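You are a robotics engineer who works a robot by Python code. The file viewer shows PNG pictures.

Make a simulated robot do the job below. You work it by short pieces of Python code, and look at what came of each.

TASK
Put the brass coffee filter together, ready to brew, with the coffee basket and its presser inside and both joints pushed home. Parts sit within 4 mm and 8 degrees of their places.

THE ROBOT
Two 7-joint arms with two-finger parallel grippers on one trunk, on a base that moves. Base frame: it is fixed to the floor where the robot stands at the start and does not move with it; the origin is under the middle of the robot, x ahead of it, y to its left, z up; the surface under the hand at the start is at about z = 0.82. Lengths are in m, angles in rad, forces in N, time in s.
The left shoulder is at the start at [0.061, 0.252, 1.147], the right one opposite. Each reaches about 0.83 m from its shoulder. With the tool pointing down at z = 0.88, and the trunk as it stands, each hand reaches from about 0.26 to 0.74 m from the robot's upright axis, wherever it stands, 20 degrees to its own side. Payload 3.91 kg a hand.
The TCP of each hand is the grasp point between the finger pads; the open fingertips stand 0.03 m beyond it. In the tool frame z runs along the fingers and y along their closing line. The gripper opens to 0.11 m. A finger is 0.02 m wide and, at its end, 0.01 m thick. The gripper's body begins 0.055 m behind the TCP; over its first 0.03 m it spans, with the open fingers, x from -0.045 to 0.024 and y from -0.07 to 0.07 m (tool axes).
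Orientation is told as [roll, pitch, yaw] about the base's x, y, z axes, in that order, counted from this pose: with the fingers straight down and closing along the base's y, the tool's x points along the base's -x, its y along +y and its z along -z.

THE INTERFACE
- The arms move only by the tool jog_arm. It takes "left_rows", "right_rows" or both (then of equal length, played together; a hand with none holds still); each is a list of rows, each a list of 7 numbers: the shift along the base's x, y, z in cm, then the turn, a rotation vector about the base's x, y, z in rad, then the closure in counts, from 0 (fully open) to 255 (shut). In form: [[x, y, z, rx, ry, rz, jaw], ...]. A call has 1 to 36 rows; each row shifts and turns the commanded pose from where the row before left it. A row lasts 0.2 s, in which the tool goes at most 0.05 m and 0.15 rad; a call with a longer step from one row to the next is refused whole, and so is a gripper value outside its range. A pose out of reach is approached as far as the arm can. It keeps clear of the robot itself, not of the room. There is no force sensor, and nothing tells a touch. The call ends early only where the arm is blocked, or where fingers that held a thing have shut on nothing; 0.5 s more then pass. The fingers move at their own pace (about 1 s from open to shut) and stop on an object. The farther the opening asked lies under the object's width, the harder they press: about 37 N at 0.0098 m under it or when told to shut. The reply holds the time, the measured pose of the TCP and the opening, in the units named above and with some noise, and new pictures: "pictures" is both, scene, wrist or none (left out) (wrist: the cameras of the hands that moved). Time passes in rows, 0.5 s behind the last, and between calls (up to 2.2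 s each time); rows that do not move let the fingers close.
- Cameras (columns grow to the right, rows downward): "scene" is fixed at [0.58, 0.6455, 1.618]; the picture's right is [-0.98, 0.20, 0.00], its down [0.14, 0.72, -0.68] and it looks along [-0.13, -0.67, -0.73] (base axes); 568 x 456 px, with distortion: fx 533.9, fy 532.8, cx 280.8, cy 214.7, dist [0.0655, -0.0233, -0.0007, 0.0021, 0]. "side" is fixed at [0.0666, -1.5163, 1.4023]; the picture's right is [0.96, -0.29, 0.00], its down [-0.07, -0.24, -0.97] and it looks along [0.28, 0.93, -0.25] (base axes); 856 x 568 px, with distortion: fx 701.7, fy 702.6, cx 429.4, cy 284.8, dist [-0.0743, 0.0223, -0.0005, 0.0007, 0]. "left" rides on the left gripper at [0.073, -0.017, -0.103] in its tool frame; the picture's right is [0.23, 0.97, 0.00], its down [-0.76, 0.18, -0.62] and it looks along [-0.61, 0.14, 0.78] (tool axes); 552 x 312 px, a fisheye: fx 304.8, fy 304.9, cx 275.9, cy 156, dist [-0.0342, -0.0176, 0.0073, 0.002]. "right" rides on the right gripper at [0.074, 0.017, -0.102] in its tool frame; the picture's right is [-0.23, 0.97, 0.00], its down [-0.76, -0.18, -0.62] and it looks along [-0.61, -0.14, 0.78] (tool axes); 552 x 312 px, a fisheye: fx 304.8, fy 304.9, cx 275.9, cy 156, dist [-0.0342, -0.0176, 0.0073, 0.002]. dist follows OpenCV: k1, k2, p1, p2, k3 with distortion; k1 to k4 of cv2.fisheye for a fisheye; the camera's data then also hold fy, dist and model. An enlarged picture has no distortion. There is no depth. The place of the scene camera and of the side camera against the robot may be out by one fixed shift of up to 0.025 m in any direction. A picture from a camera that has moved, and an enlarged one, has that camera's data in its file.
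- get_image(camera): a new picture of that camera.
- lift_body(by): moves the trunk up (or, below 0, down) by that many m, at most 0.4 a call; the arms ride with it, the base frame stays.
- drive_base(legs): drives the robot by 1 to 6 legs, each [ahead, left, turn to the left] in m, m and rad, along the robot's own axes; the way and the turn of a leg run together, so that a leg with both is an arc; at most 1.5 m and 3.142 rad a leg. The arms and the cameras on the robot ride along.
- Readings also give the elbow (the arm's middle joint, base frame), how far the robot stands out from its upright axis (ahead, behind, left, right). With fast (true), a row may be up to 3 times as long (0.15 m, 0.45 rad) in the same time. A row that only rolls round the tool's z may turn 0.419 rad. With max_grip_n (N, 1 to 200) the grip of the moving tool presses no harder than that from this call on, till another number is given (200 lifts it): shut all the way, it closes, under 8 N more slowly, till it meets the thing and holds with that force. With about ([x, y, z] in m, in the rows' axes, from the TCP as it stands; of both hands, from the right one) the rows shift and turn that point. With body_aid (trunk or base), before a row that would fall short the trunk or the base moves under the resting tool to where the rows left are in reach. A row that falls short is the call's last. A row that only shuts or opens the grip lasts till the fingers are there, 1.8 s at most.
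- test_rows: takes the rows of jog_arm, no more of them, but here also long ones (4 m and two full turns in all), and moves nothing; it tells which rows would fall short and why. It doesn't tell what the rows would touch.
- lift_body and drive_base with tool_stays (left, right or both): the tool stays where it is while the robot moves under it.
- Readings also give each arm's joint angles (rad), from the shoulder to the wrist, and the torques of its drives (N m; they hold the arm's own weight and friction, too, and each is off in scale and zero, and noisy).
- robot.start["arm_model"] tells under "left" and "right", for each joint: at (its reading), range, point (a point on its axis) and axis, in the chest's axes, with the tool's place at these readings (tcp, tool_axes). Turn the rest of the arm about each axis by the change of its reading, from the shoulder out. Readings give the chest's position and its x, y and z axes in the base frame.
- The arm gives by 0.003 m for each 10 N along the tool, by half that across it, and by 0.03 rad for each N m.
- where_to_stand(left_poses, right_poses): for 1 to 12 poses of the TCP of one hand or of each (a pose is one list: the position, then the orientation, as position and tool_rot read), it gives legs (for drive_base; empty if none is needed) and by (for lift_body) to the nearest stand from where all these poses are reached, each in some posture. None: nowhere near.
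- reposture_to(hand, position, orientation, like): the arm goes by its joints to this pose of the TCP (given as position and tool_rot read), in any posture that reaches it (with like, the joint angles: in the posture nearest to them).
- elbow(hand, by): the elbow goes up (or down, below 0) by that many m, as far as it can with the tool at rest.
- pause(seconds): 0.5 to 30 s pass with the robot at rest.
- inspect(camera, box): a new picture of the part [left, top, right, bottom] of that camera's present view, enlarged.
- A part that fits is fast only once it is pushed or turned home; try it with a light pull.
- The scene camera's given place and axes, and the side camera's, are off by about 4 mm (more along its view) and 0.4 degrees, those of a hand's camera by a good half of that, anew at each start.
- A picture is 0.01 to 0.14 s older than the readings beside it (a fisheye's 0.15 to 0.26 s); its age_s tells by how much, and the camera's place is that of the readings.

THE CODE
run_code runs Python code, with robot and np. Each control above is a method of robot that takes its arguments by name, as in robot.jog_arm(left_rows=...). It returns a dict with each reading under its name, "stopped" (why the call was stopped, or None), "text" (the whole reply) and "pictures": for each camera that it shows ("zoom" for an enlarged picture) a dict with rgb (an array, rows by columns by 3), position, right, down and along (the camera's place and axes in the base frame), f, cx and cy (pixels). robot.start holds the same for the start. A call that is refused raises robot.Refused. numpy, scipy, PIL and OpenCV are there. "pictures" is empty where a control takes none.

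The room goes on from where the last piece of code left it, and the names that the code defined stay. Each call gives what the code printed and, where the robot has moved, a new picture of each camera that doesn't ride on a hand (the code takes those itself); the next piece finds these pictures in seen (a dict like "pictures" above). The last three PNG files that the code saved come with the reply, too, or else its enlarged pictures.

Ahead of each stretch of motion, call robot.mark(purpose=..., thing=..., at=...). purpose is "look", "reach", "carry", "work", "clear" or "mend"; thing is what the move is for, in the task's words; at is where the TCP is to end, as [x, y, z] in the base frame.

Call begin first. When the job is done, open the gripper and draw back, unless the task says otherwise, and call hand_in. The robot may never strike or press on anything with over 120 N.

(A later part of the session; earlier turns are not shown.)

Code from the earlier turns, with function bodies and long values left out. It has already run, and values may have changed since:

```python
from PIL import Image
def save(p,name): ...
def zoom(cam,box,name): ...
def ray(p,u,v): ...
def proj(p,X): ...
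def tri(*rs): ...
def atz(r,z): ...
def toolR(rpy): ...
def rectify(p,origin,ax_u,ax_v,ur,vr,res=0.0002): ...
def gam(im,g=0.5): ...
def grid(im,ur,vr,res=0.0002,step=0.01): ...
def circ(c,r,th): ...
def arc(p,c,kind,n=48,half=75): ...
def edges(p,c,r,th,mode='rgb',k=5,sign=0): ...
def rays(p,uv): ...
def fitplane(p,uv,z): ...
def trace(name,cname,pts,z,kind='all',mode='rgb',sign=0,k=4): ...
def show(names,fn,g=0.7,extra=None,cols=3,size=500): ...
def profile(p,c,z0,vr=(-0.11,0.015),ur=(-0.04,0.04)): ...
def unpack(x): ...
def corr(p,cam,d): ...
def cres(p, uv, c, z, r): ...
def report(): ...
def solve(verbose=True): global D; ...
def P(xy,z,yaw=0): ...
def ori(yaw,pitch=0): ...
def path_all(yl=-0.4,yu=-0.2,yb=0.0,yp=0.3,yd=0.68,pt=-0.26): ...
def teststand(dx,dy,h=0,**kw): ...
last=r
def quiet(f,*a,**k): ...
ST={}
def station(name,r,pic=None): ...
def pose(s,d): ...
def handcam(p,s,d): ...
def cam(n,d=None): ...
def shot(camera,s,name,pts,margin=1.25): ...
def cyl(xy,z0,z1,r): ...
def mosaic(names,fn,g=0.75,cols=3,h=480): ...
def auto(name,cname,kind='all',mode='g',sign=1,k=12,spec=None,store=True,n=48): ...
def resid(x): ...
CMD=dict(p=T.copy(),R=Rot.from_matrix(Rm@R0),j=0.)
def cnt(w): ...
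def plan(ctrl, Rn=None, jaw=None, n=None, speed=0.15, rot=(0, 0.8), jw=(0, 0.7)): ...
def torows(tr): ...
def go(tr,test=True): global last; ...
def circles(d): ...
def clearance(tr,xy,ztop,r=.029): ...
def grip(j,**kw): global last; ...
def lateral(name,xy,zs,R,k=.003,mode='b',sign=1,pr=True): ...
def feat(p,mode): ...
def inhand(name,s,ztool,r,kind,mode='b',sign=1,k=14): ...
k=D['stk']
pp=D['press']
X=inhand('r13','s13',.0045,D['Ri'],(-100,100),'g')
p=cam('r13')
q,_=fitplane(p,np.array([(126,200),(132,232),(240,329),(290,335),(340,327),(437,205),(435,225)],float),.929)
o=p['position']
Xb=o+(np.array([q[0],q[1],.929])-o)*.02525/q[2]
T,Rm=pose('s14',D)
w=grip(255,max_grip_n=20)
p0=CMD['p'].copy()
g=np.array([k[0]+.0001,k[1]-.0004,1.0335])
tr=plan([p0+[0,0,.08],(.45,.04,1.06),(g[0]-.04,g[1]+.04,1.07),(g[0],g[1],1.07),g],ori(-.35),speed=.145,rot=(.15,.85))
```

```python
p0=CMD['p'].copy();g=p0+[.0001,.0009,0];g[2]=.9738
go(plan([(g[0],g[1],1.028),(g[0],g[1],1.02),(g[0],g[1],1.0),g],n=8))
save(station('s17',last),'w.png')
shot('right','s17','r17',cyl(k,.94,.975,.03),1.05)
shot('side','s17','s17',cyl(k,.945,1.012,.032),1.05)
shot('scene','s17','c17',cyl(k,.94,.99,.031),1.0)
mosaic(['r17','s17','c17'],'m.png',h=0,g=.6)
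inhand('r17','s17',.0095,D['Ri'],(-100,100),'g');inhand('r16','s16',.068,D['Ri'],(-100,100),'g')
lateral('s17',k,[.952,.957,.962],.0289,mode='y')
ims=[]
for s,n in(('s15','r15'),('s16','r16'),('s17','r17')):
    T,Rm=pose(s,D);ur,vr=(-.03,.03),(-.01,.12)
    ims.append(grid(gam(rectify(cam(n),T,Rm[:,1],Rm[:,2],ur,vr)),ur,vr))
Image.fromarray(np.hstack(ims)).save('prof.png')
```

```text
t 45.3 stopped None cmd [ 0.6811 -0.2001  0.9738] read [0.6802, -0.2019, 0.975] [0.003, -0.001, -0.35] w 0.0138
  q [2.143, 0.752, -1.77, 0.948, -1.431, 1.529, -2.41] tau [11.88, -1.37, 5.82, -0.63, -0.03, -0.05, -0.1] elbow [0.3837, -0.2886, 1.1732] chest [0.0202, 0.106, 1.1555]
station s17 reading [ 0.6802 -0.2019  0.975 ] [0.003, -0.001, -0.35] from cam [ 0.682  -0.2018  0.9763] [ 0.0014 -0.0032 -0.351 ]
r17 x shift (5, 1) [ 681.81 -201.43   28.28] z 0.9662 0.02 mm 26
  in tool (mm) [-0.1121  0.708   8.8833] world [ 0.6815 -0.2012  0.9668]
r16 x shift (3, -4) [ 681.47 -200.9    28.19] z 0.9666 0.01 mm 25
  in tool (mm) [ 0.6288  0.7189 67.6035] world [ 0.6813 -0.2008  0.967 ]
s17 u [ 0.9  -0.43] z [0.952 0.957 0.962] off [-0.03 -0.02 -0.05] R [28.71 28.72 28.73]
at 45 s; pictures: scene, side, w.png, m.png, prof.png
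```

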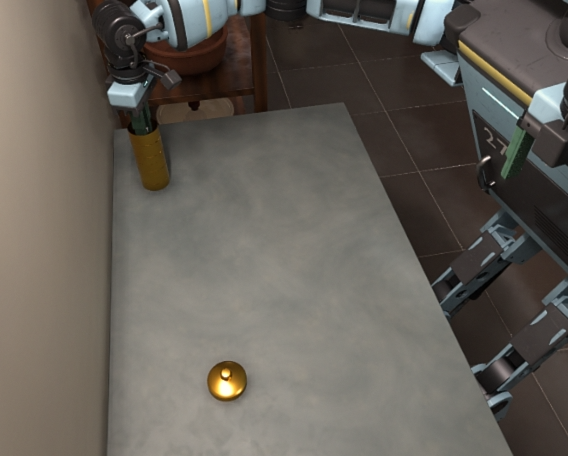

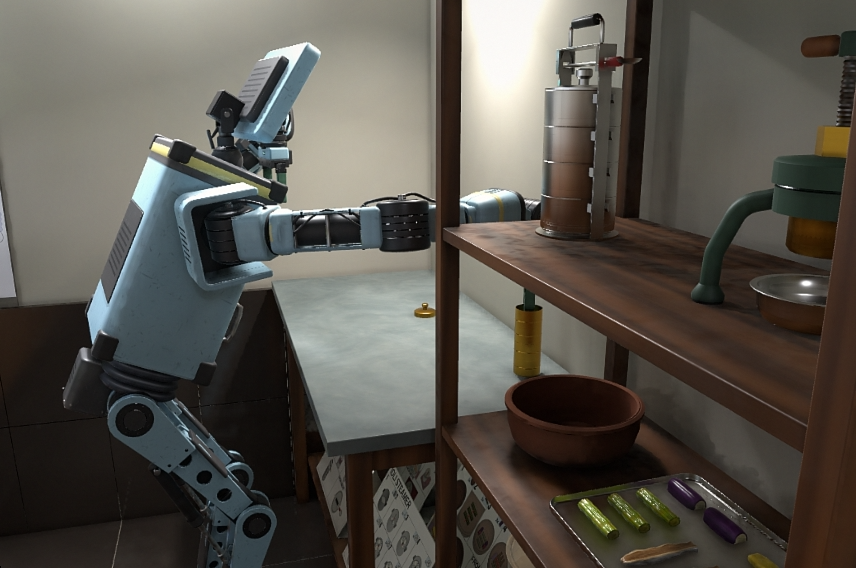

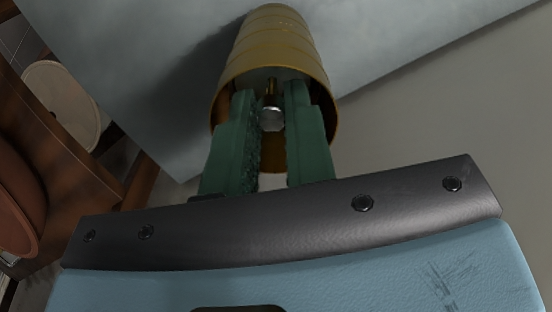

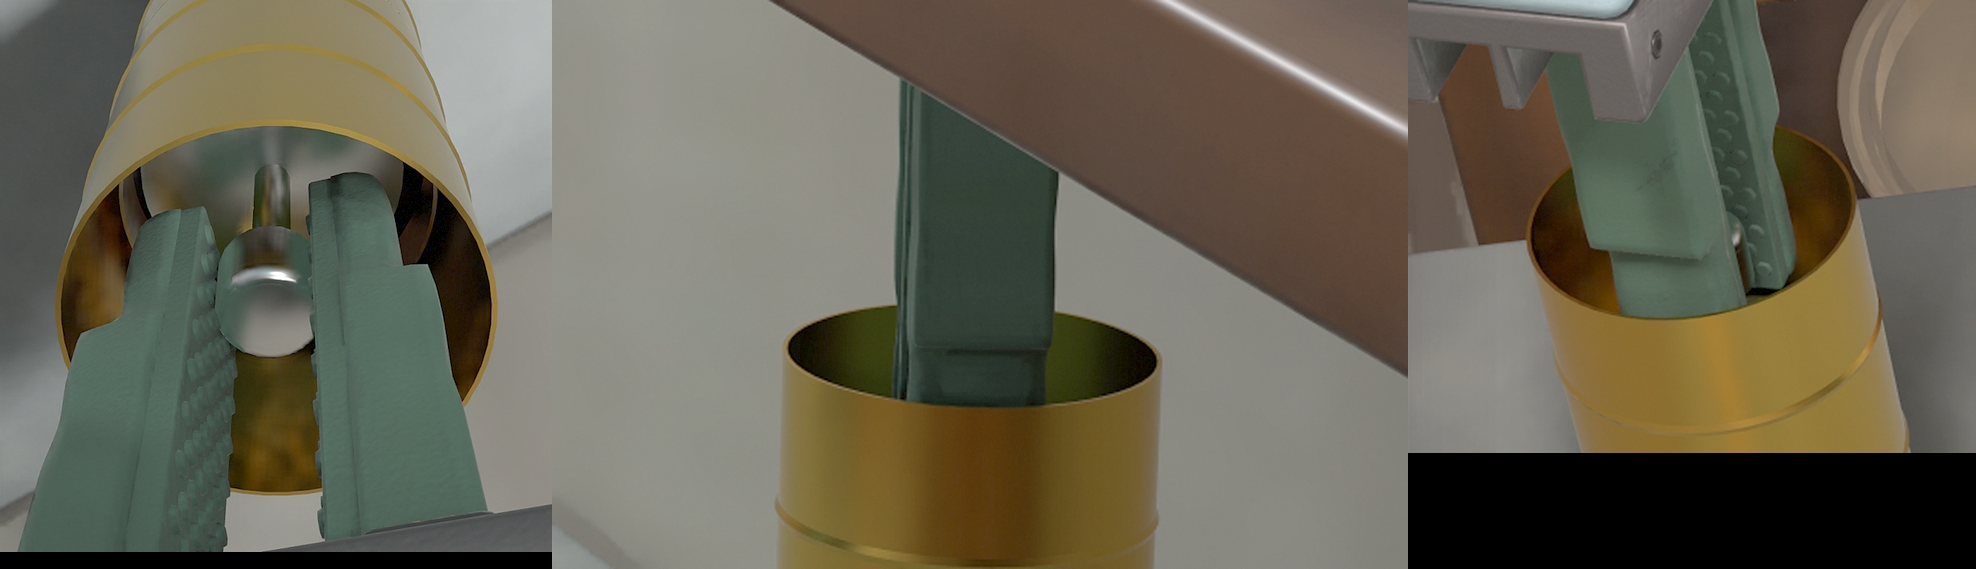

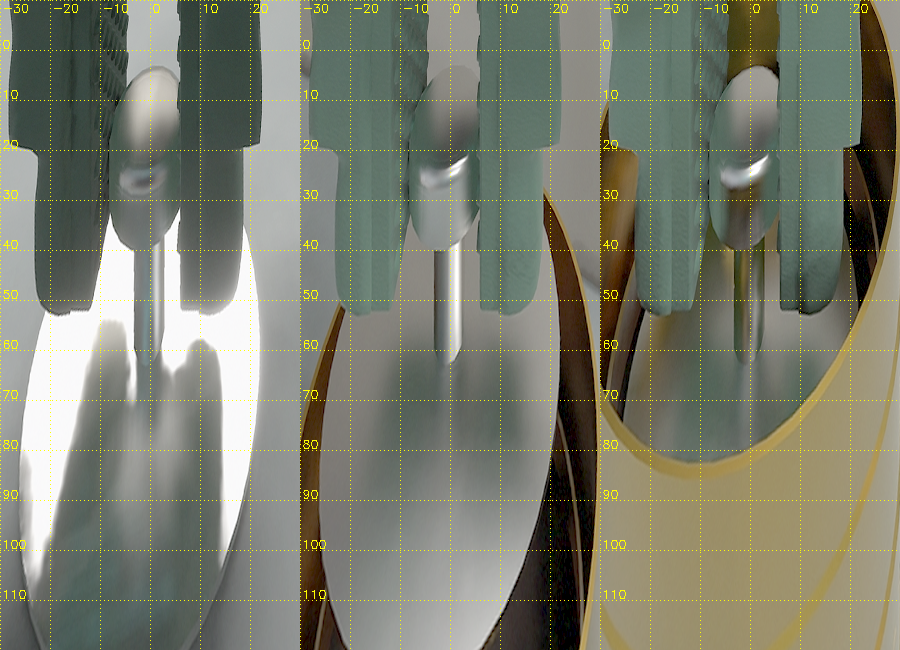

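```python
robot.mark(purpose='clear',thing='presser',at=CMD['p'].tolist())
grip(cnt(.024))
station('s18',last)
shot('right','s18','r18',cyl(k,.94,.975,.03),1.05)
ld=D['lid'];shot('side','s18','s18l',cyl(ld,.82,.86,.033),1.1);shot('scene','s18','c18l',cyl(ld,.82,.86,.033),1.1)
auto('c18l','lid_sh',(100,260),'b',1,k=6,store=False);print(ld)
mosaic(['r18','c18l'],'m.png',h=0,g=.6)
Image.fromarray(profile(cam('s18l'),ld,D['tz'],vr=(-.045,.015))).resize((1000,750)).save('prof.png')
p0=CMD['p'].copy()
def lidpath(yaw,pt,z=.893):
    return plan([p0+[0,0,.03],p0+[0,0,.055],p0+[0,0,.075],p0+[0,0,.09],(.61,.12,1.02),(*ld,.96),(*ld,z)],ori(yaw,pt),cnt(.045),speed=.15,rot=(.25,.85),jw=(.35,.7))
for yaw in (.3,.6):
    for pt in (0,-.08,-.12,-.16,-.2):
        print(yaw,pt,robot.test_rows(right_rows=torows(lidpath(yaw,pt,.866)))['text'][:170])
```

```text
t 45.9 grip 199 asked 0.0242 w 0.024 None [0.6801, -0.2015, 0.9743] [0.003, -0.001, -0.35] tau [13.75, -0.43, 6.66, -0.68, -0.07, -0.2, -0.1]
station s18 reading [ 0.6801 -0.2015  0.9743] [0.003, -0.001, -0.35] from cam [ 0.6818 -0.2013  0.9741] [ 0.0003 -0.001  -0.3532]
c18l lid_sh shift (0, 0) [590.25 275.56  30.24] z 0.8308 0.02 mm 21
[0.5902 0.2757]
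0.3 0 right hand would fall short: row 17, 18, 19, 20 (row 17: the arm would meet the robot's body; short by 0.024 m and 0.017 rad; the last pose is in reach with the trunk mov
0.3 -0.08 right hand would fall short: row 18, 19, 20 (row 18: the arm would meet the robot's body; short by 0.003 m and 0.0 rad; the last pose is in reach with the trunk moved by 
0.3 -0.12 every row is in reach
0.3 -0.16 every row is in reach
0.3 -0.2 every row is in reach
0.6 0 right hand would fall short: row 17, 18, 19 (row 17: the arm would meet the robot's body; short by 0.024 m and 0.017 rad; no clear posture reaches the last pose from here
0.6 -0.08 right hand would fall short: row 19 (row 19: the arm would meet the robot's body; short by 0.007 m and 0.0 rad; the last pose is in reach with the trunk moved by -0.05 m;
0.6 -0.12 every row is in reach
0.6 -0.16 every row is in reach
0.6 -0.2 every row is in reach
at 46 s; pictures: scene, side, m.png, prof.png
```

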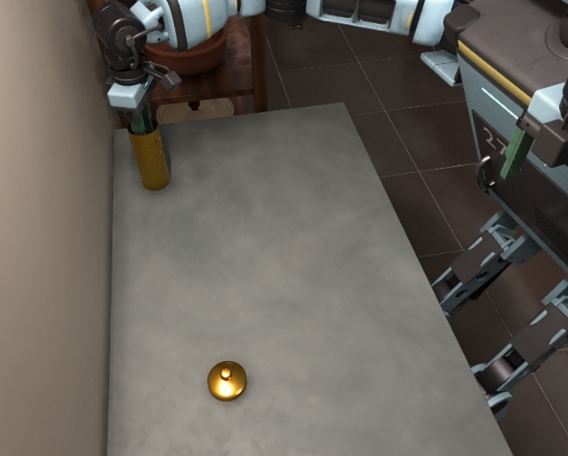

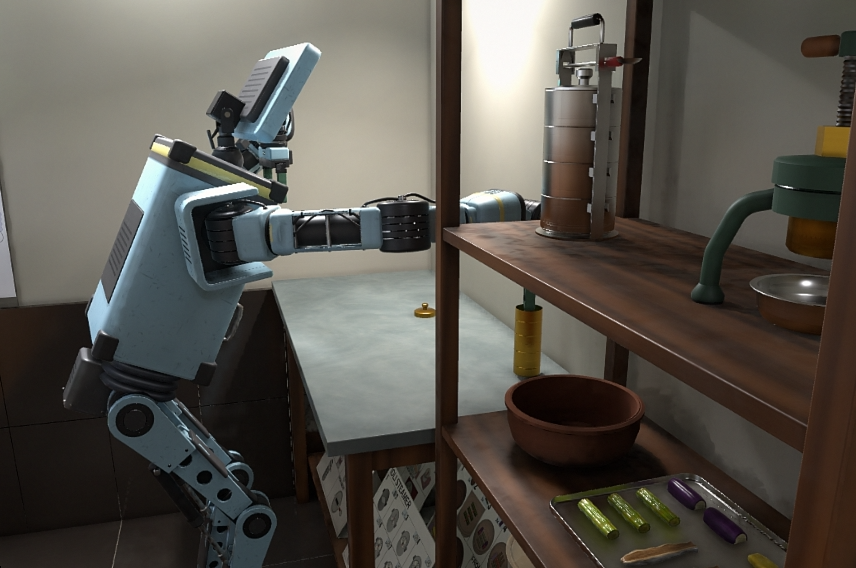

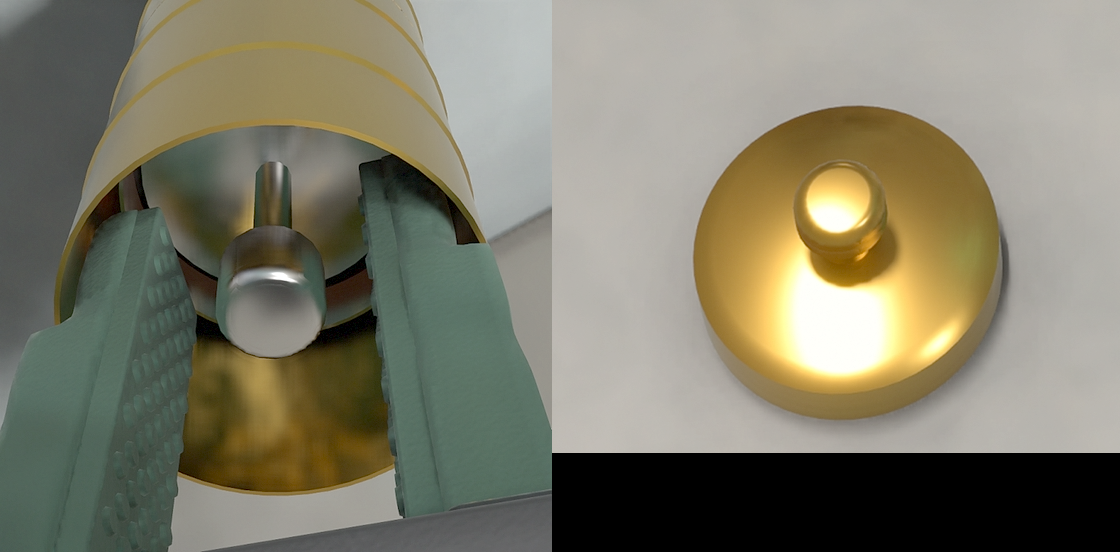

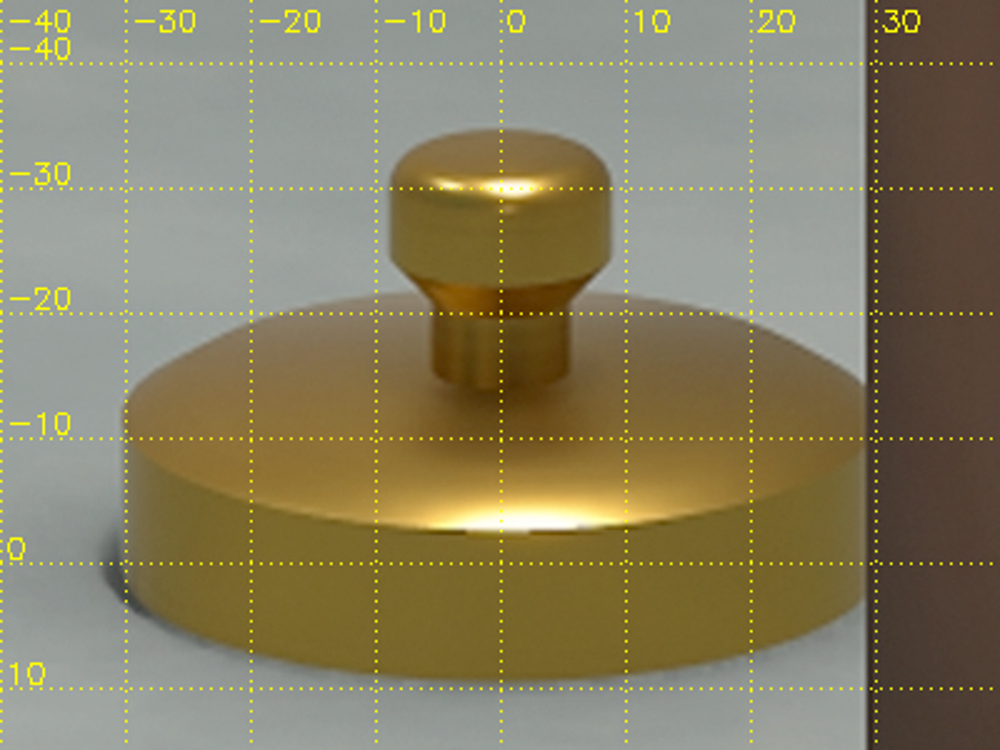

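```python
PT=-.17;yd=.55;fd=np.array([np.cos(yd),np.sin(yd),0])
gl=np.array([*ld,D['tz']+.049])-fd*.0037
tr=plan([p0+[0,0,.03],p0+[0,0,.055],p0+[0,0,.075],p0+[0,0,.09],(.61,.12,1.02),(gl[0],gl[1],.96),gl+[0,0,.024]],ori(yd,PT),cnt(.045),speed=.15,rot=(.25,.85),jw=(.35,.7))
print(np.array([t[0] for t in tr])[:8])
robot.mark(purpose='reach',thing='lid of the brass coffee filter',at=gl.tolist())
go(tr)
save(station('s19',last),'w.png')
shot('right','s19','r19',cyl(ld,.82,.87,.033),1.1)
shot('side','s19','s19',cyl(ld,.82,.89,.033),1.05)
shot('scene','s19','c19',cyl(ld,.82,.875,.033),1.05)
mosaic(['r19','s19','c19'],'m.png',h=0)
T,Rm=pose('s19',D)
for n in('r19','c19','s19'):
    print(n,'knob top',proj(cam(n),np.array([*ld,D['tz']+.033])),'fingers',proj(cam(n),[T+Rm@[sx*D['fw'],sy*(D['fy']-.055+ST['s19']['w']/2),D['fz']] for sy in(-1,1) for sx in(-1,1)]).round().tolist())
auto('r19','lid_bot',(-65,65),'y',1,k=14,store=False);print(ld,'T',T,'goal',gl)
shot('scene','s19','c19k',cyl(k,.94,.975,.031),1.05);shot('side','s19','s19k',cyl(k,.94,.975,.032),1.05)
mosaic(['c19k','s19k'],'m2.png',h=0,g=.6)
print('presser top predicted',proj(cam('c19k'),np.array([*k,.9618])),proj(cam('s19k'),np.array([*k,.9618])))
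```

```text
[[ 0.6811 -0.2001  0.9773]
 [ 0.6811 -0.2001  0.9878]
 [ 0.681  -0.1995  1.0049]
 [ 0.6789 -0.1902  1.0256]
 [ 0.6732 -0.1636  1.0349]
 [ 0.6662 -0.1303  1.0362]
 [ 0.6583 -0.093   1.0339]
 [ 0.65   -0.0527  1.0289]]
t 50.3 stopped None cmd [0.5871 0.2738 0.8921] read [0.5857, 0.274, 0.8929] [0.0, -0.164, 0.553] w 0.0451
  q [1.974, -0.15, -1.759, 0.735, -1.555, 1.272, -2.597] tau [13.94, -0.37, 5.74, -1.16, -0.32, -0.38, -0.13] elbow [0.3945, 0.003, 1.1231] chest [0.0217, 0.1057, 1.1559]
station s19 reading [0.5857 0.274  0.8929] [0.0, -0.164, 0.553] from cam [0.5881 0.2735 0.8929] [ 0.0013 -0.1642  0.5502]
r19 knob top [[275.4612 322.9744]] fingers [[162.0, 442.0], [125.0, 344.0], [429.0, 389.0], [412.0, 282.0]]
c19 knob top [[289.8361 216.0947]] fingers [[173.0, 143.0], [247.0, 93.0], [318.0, 303.0], [393.0, 248.0]]
s19 knob top [[434.4035 296.4295]] fingers [[557.0, 247.0], [494.0, 282.0], [383.0, 205.0], [319.0, 239.0]]
r19 lid_bot shift (4, 4) [590.29 276.34  29.88] z 0.8191 0.02 mm 17
[0.5902 0.2757] T [0.5869 0.2738 0.8929] goal [0.5871 0.2738 0.8681]
presser top predicted [[277.8647 210.5225]] [[432.814 255.775]]
at 50 s; pictures: scene, side, w.png, m.png, m2.png
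```

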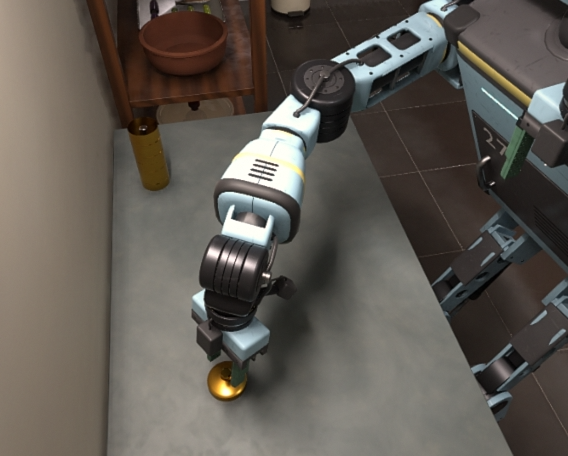

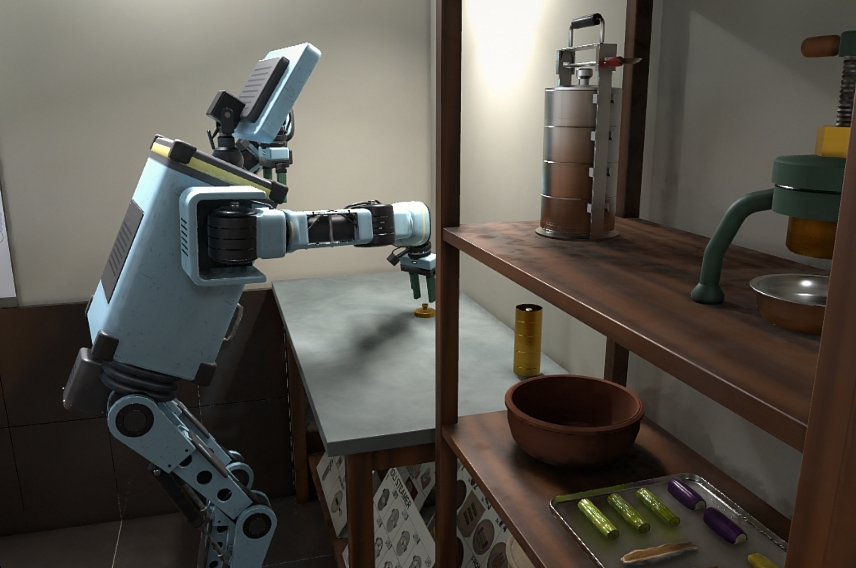

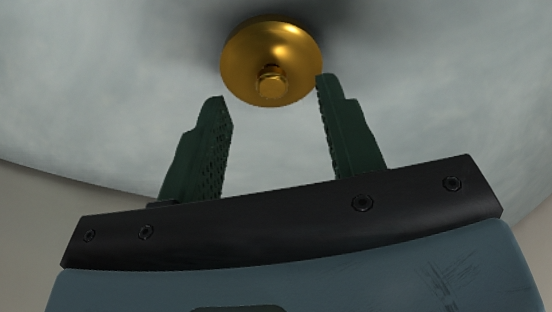

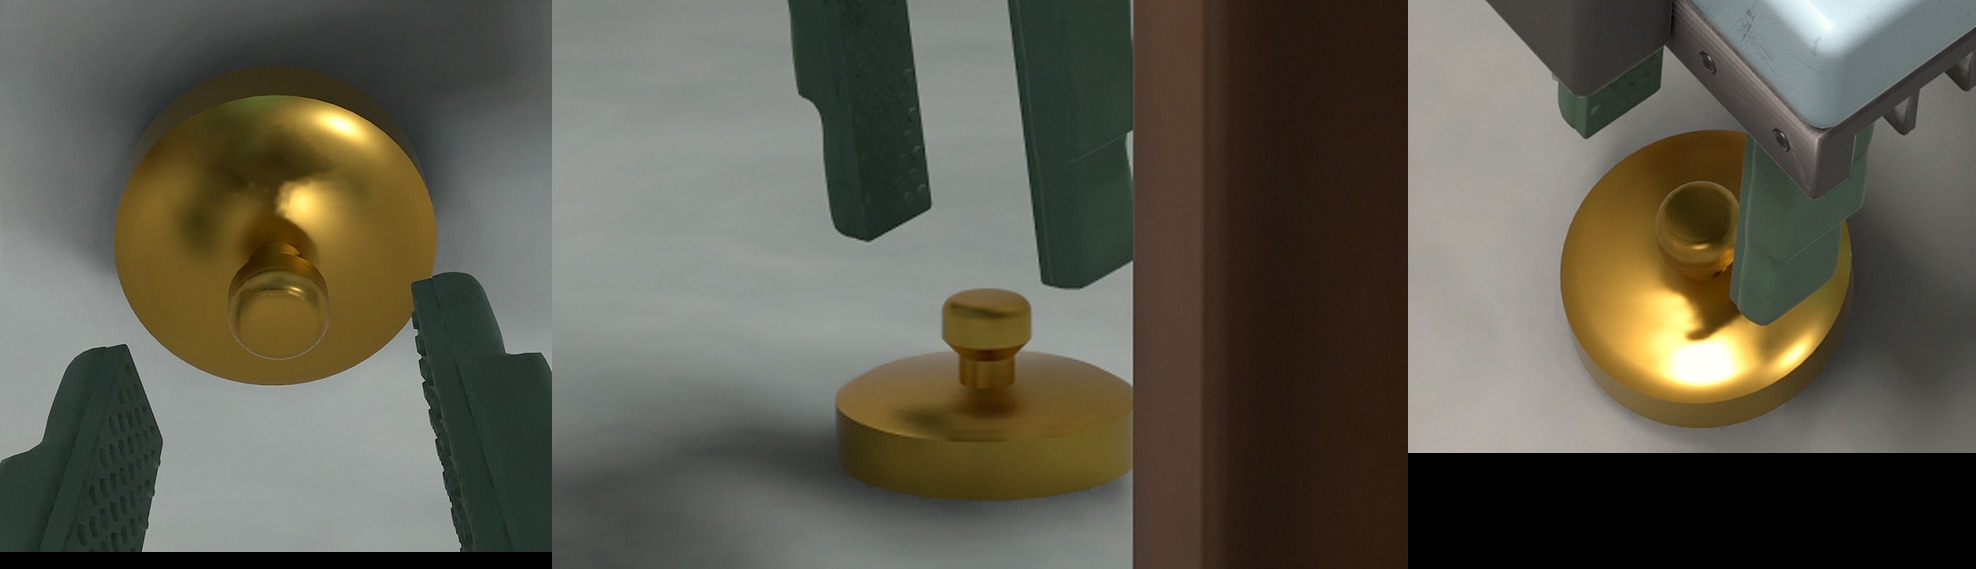

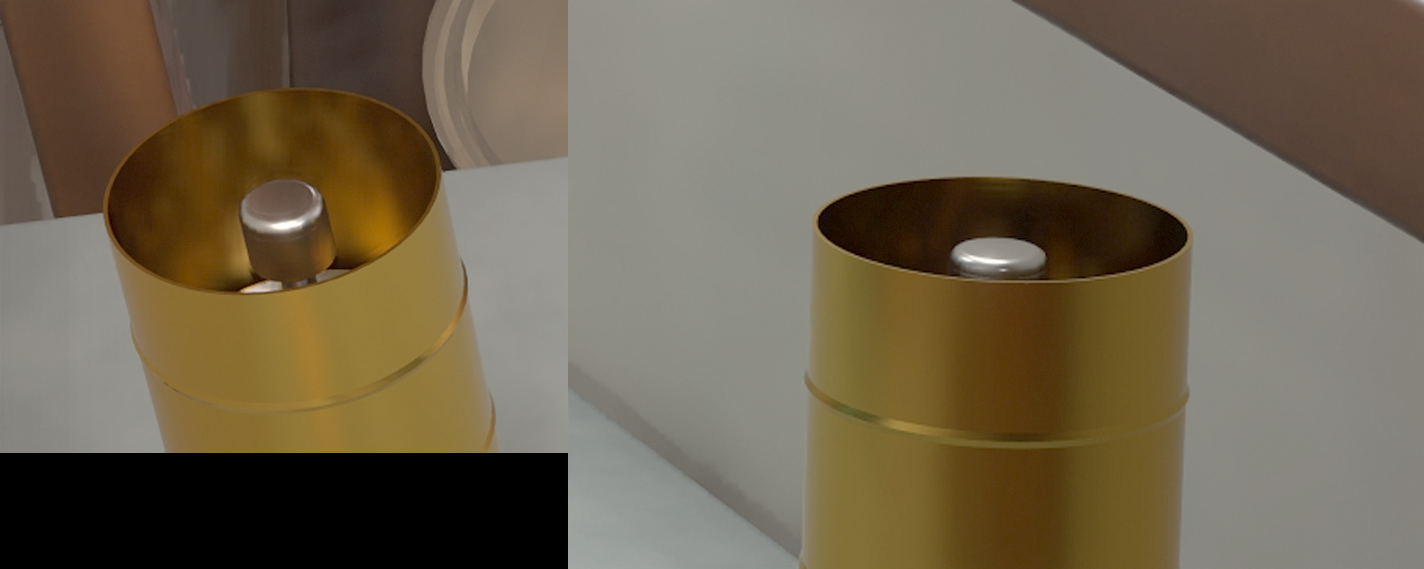

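```python
g=CMD['p']+[.0004,.0005,-.0255]
go(plan([g],jaw=cnt(.032),n=4))
w=grip(255,max_grip_n=200)
assert .013<w<.019
station('s20',last);shot('right','s20','r20',cyl(ld,.82,.86,.033),1.1);shot('side','s20','s20',cyl(ld,.82,.88,.033),1.05)
yk=-.3;fw=np.array([np.cos(yk),np.sin(yk),0])
p0=CMD['p'].copy();g=np.array([k[0],k[1],1.0215])-fw*.0037
tr=plan([p0+[0,0,.08],(.63,.06,1.05),(g[0]-.01,g[1]+.05,1.06),(g[0],g[1],1.06),g],ori(yk,PT),speed=.14,rot=(.15,.85))
assert all(t[0][2]>1.021 for t in tr if np.hypot(*(t[0][:2]-k))<.1)
robot.mark(purpose='carry',thing='lid of the brass coffee filter',at=[float(g[0]),float(g[1]),1.006])
go(tr)
save(station('s21',last),'w.png')
shot('right','s21','r21',cyl(k,.95,1.005,.032),1.05)
shot('side','s21','s21',cyl(k,.945,1.005,.033),1.05)
shot('scene','s21','c21',cyl(k,.95,.995,.032),1.0)
mosaic(['r21','s21','c21'],'m.png',h=0)
for n in('s21','c21','r21'):
    lateral(n,k,[.948,.952,.957,.962],.0289,mode='y');lateral(n,k,[.975,.978,.981,.983],.0303,mode='y')
mosaic(['r20','s20'],'m2.png',h=0)
```

```text
t 51.4 stopped None cmd [0.5875 0.2743 0.8666] read [0.5865, 0.2742, 0.8677] [-0.005, -0.17, 0.556] w 0.0315
  q [1.929, -0.171, -1.777, 0.691, -1.574, 1.236, -2.613] tau [15.07, -0.23, 5.61, -0.79, -0.26, -0.33, -0.07] elbow [0.3864, 0.0095, 1.1084] chest [0.0217, 0.1057, 1.1559]
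t 52.2 grip 255 asked 0.0000 w 0.016 None [0.5866, 0.274, 0.8676] [0.0, -0.172, 0.551] tau [14.41, 0.02, 5.42, -0.33, -0.15, -0.34, -0.06]
station s20 reading [0.5866 0.274  0.8676] [0.0, -0.172, 0.551] from cam [0.5871 0.2741 0.8683] [-0.     -0.1729  0.5527]
t 56.6 stopped None cmd [ 0.6774 -0.1995  1.0215] read [0.6776, -0.2019, 1.0218] [0.001, -0.168, -0.297] w 0.016
  q [2.255, 0.845, -1.785, 1.173, -1.536, 1.478, -2.332] tau [12.62, -1.22, 8.3, -0.81, -0.37, -0.26, -0.03] elbow [0.3638, -0.317, 1.1973] chest [0.0216, 0.1055, 1.1562]
station s21 reading [ 0.6776 -0.2019  1.0218] [0.001, -0.168, -0.297] from cam [ 0.6792 -0.2014  1.0222] [ 0.0023 -0.1687 -0.2973]
s21 u [ 0.9  -0.43] z [0.948 0.952 0.957 0.962] off [-0.03 -0.03 -0.03  0.03] R [28.69 28.75 28.73 28.67]
s21 u [ 0.9  -0.43] z [0.975 0.978 0.981 0.983] off [1.58 1.6  1.62 1.63] R [30.06 30.06 30.08 30.07]
c21 u [-0.99 -0.12] z [0.948 0.952 0.957 0.962] off [-0.22 -0.17 -0.21 -0.13] R [28.66 28.65 28.65 28.31]
c21 u [-0.99 -0.12] z [0.975 0.978 0.981 0.983] off [-0.85 -0.04 -0.97 -0.93] R [29.61 28.88 29.27 29.65]
r21 u [-0.46 -0.89] z [0.948 0.952 0.957 0.962] off [0.7  0.64 0.68 0.75] R [26.56 27.43 28.16 28.65]
r21 u [-0.46 -0.89] z [0.975 0.978 0.981 0.983] off [0.63 1.28 1.38 1.39] R [28.51 28.51 28.84 29.09]
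at 57 s; pictures: scene, side, w.png, m.png, m2.png
```

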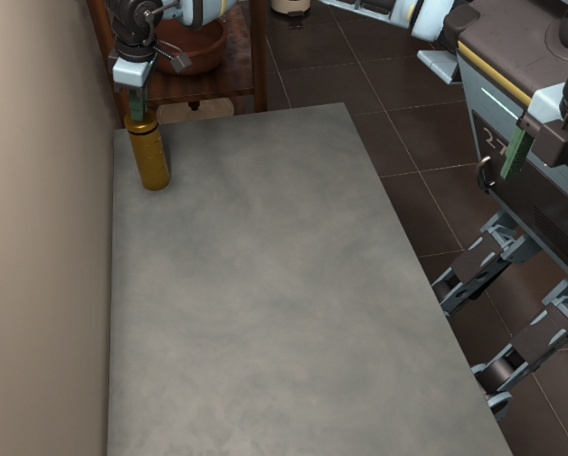

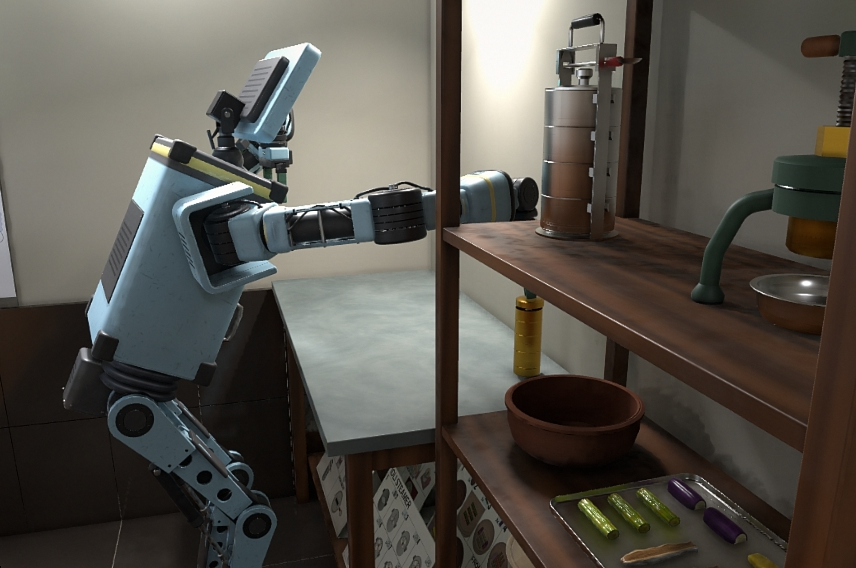

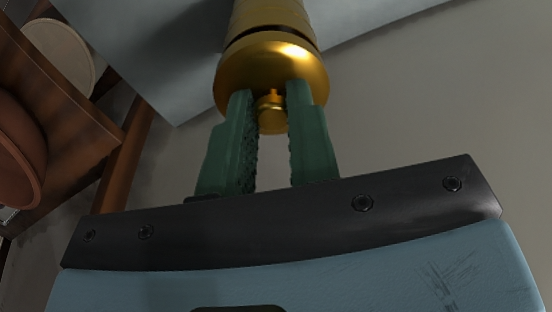

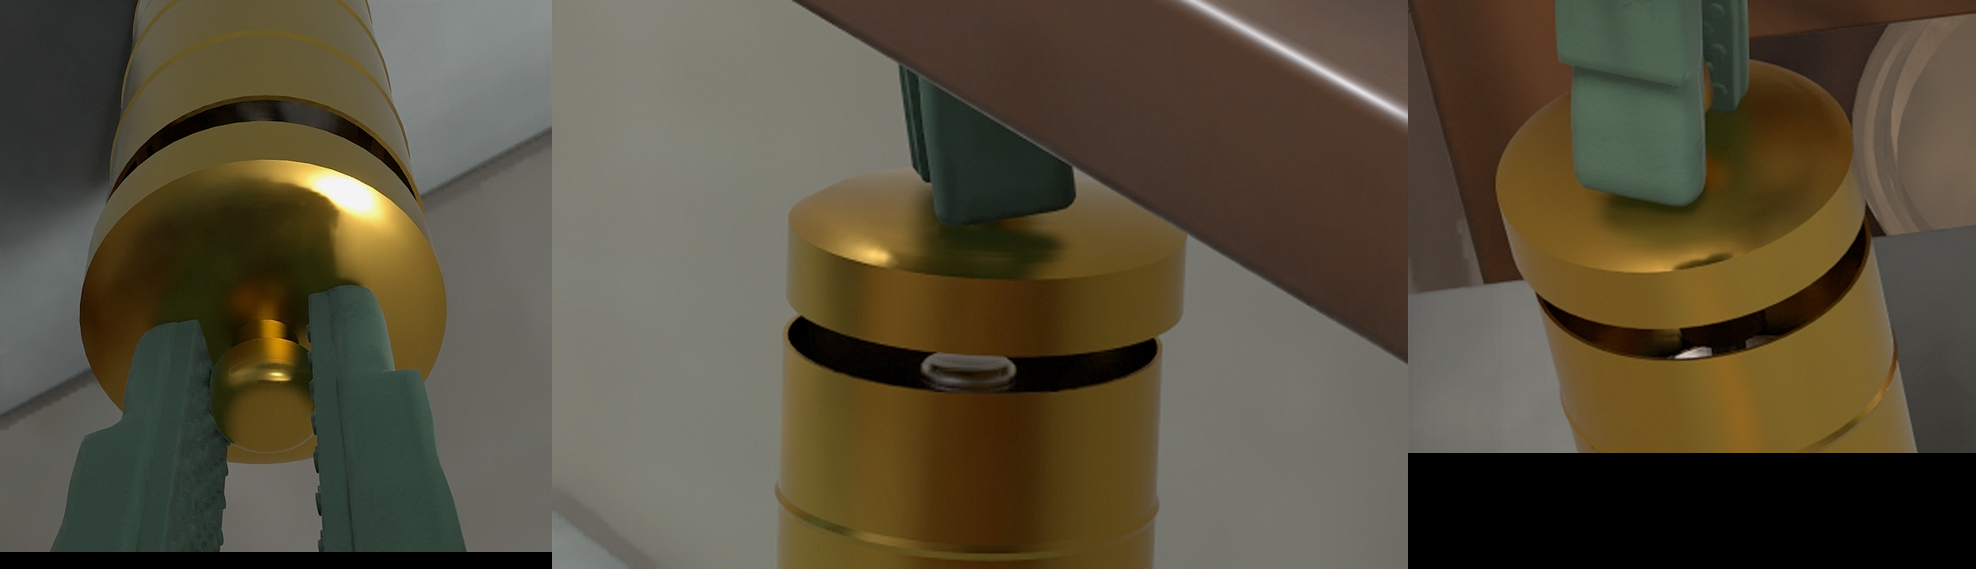

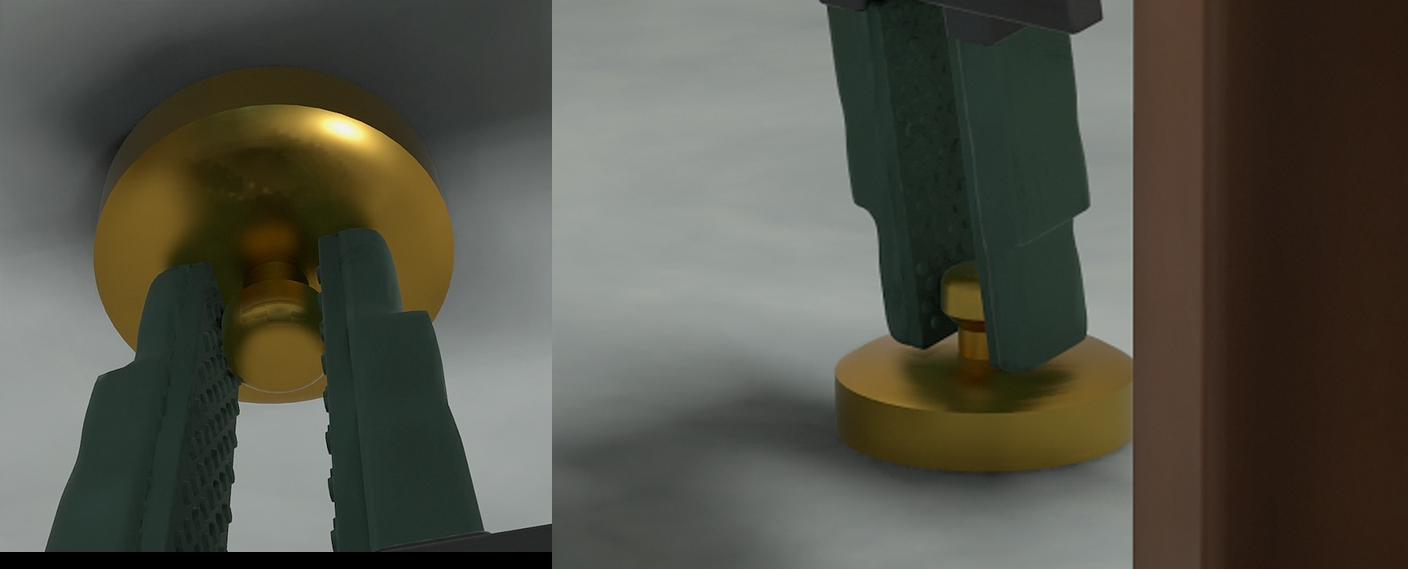

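```python
def lidoff(s,z):
    out={}
    for n in('r'+s,'s'+s,'c'+s):
        a=quiet(auto,n,'x',(-60,60),'g',-1,k=12,spec=(k,z,.0302),store=False)
        b_=quiet(auto,n,'x',(-60,60),'g',1,k=12,spec=(k,D['zs'],.0281),store=False)
        print(n,'lid',np.round(a*1000,2),'rim',np.round(b_*1000,2))
lidoff('21',.9728)
inhand('r21','s21',.038,.0302,(-100,100),'rgb',0,k=40)
g=CMD['p']+[-.0008,.0014,-.0047]
go(plan([g+[0,0,.003],g],n=3))
station('s22',last)
shot('right','s22','r22',cyl(k,.95,1.0,.032),1.05)
shot('side','s22','s22',cyl(k,.945,1.0,.033),1.05)
shot('scene','s22','c22',cyl(k,.95,.99,.032),1.0)
mosaic(['r22','s22','c22'],'m.png',h=0)
for n in('s22','c22','r22'):
    lateral(n,k,[.948,.952,.957,.962],.0289,mode='y');lateral(n,k,[.971,.974,.977,.979],.0303,mode='y')
    lateral(n,k,[.971,.974,.977,.979],.0303,mode='b',k=.002)
inhand('r22','s22',.038,.0302,(-100,100),'rgb',0,k=40)
```

```text
r21 lid [ 681.85 -199.08   30.22] rim [ 679.99 -201.37   27.92]
s21 lid [ 682.3  -202.08   30.48] rim [ 680.23 -202.06   27.56]
c21 lid [ 682.16 -202.87   30.28] rim [ 681.03 -200.99   28.92]
r21 x shift (-6, -9) [ 683.22 -203.43   30.49] z 0.9846 0.02 mm 26
  in tool (mm) [ 1.8918 -0.182  36.4552] world [ 0.6824 -0.203   0.9858]
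t 57.7 stopped None cmd [ 0.6766 -0.1981  1.0168] read [0.676, -0.1992, 1.0183] [0.001, -0.168, -0.297] w 0.016
  q [2.25, 0.848, -1.785, 1.189, -1.539, 1.471, -2.32] tau [12.67, -1.72, 8.29, -1.22, -0.14, -0.1, -0.18] elbow [0.3674, -0.3178, 1.1959] chest [0.0216, 0.1055, 1.1562]
station s22 reading [ 0.676  -0.1992  1.0183] [0.001, -0.168, -0.297] from cam [ 0.6768 -0.1996  1.0197] [ 0.0008 -0.1671 -0.2989]
s22 u [ 0.9  -0.43] z [0.948 0.952 0.957 0.962] off [-0.02 -0.03  0.    0.03] R [28.7  28.75 28.7  28.65]
s22 u [ 0.9  -0.43] z [0.971 0.974 0.977 0.979] off [-0.84 -0.82 -0.78 -0.77] R [30.02 30.08 30.02 30.01]
s22 u [ 0.9  -0.43] z [0.971 0.974 0.977 0.979] off [-0.83 -0.81 -0.82 -0.79] R [30.15 30.19 30.16 30.17]
c22 u [-0.99 -0.12] z [0.948 0.952 0.957 0.962] off [-0.07 -0.07 -0.08  0.32] R [28.67 28.71 28.7  28.98]
c22 u [-0.99 -0.12] z [0.971 0.974 0.977 0.979] off [-0.67  0.45  0.54  0.6 ] R [28.49 28.83 29.78 30.04]
c22 u [-0.99 -0.12] z [0.971 0.974 0.977 0.979] off [0.71 0.43 0.66 0.71] R [29.81 28.73 29.86 30.03]
r22 u [-0.47 -0.88] z [0.948 0.952 0.957 0.962] off [0.67 0.63 0.29 0.33] R [29.28 29.04 26.18 27.65]
r22 u [-0.47 -0.88] z [0.971 0.974 0.977 0.979] off [0.36 0.35 0.36 0.36] R [29.42 29.85 30.14 30.24]
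r22 u [-0.47 -0.88] z [0.971 0.974 0.977 0.979] off [0.32 0.36 0.42 0.4 ] R [29.5  29.9  30.18 30.28]
r22 x shift (-7, -10) [ 681.18 -201.17   30.5 ] z 0.9815 0.02 mm 26
  in tool (mm) [ 1.899  -0.1613 36.3868] world [ 0.6804 -0.2007  0.9828]
at 58 s; pictures: scene, side, m.png
```

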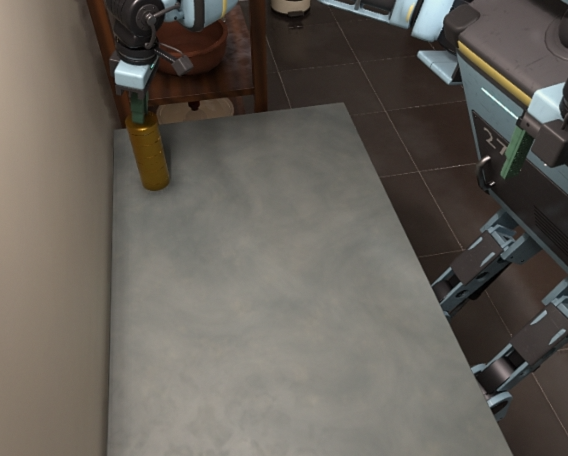

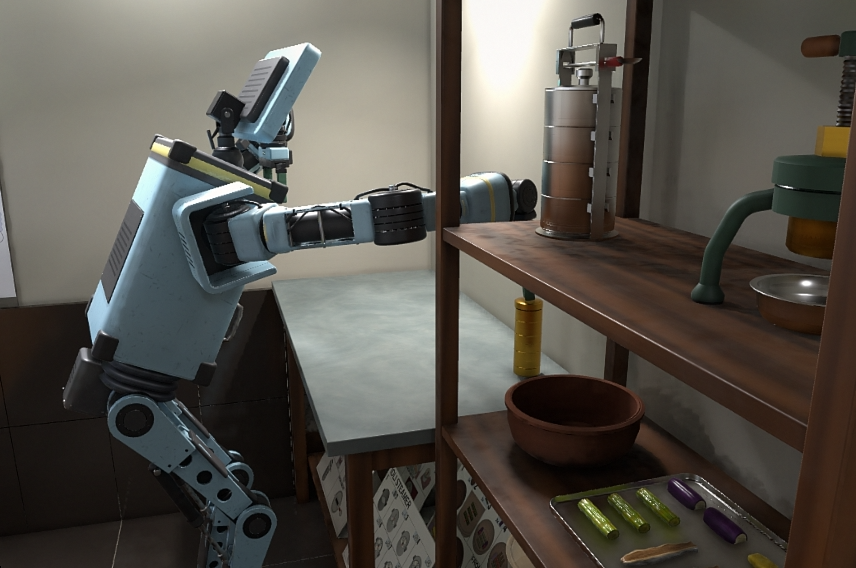

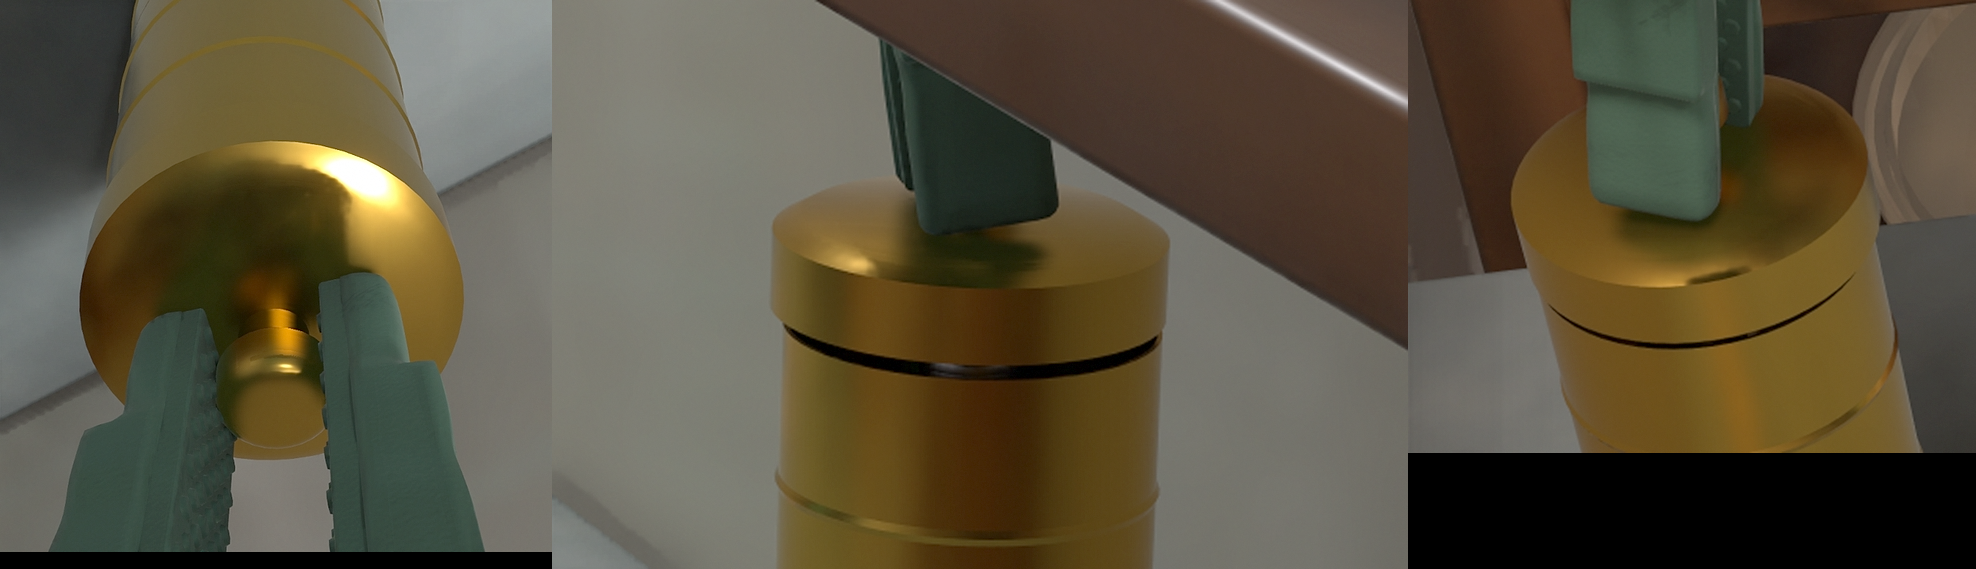

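```python
def lidlook(s,prev):
    station('s'+s,last)
    shot('right','s'+s,'r'+s,cyl(k,.95,1.0,.032),1.05);shot('side','s'+s,'s'+s,cyl(k,.94,.995,.033),1.05);shot('scene','s'+s,'c'+s,cyl(k,.945,.985,.032),1.0)
    mosaic(['r'+s,'s'+s,'c'+s],'m.png',h=0)
    Image.fromarray(np.hstack([profile(cam(n),k,D['zs'],vr=(-.04,.035)) for n in('s'+prev,'s'+s)])).resize((1600,750)).save('prof.png')
    inhand('r'+s,'s'+s,.038,.0302,(-100,100),'rgb',0,k=25)
p0=CMD['p'].copy();g=p0+[.0007,-.0003,-.0045]
robot.mark(purpose='work',thing='lid onto the upper chamber (second joint)',at=[float(g[0]),float(g[1]),1.005])
go([(p0+[.0007,-.0003,z],CMD['R'],255) for z in(-.0004,-.0013,-.0028,-.0045)])
lidlook('23','22')
for n in('s23','c23','r23'):
    lateral(n,k,[.948,.952,.957],.0289,mode='y');lateral(n,k,[.968,.971,.974,.975],.0303,mode='b',k=.002)
```

```text
t 58.7 stopped None cmd [ 0.6773 -0.1984  1.0123] read [0.6763, -0.1991, 1.0133] [0.001, -0.168, -0.297] w 0.016
  q [2.243, 0.848, -1.785, 1.189, -1.541, 1.464, -2.318] tau [12.8, -1.73, 8.05, -1.93, -0.3, -0.4, -0.07] elbow [0.3644, -0.3189, 1.1943] chest [0.0217, 0.1055, 1.1562]
station s23 reading [ 0.6763 -0.1991  1.0133] [0.001, -0.168, -0.297] from cam [ 0.6773 -0.1991  1.0142] [ 0.0007 -0.1685 -0.2971]
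r23 x shift (-6, -10) [ 681.61 -200.89   30.51] z 0.9763 0.02 mm 26
  in tool (mm) [ 1.9093 -0.1661 36.3479] world [ 0.6808 -0.2004  0.9776]
s23 u [ 0.9  -0.43] z [0.948 0.952 0.957] off [-0.05 -0.04 -0.03] R [28.69 28.76 28.71]
s23 u [ 0.9  -0.43] z [0.968 0.971 0.974 0.975] off [-0.62 -0.6  -0.6  -0.58] R [30.16 30.14 30.14 30.16]
c23 u [-0.99 -0.12] z [0.948 0.952 0.957] off [-0.22 -0.25 -0.13] R [28.62 28.65 28.69]
c23 u [-0.99 -0.12] z [0.968 0.971 0.974 0.975] off [-0.84 -0.09  0.25  0.3 ] R [29.14 29.37 29.93 30.02]
r23 u [-0.47 -0.88] z [0.948 0.952 0.957] off [ 0.52 -0.16 -0.16] R [29.23 26.05 27.53]
r23 u [-0.47 -0.88] z [0.968 0.971 0.974 0.975] off [-0.15 -0.03 -0.05 -0.04] R [29.68 30.03 30.21 30.24]
at 59 s; pictures: scene, side, m.png, prof.png
```

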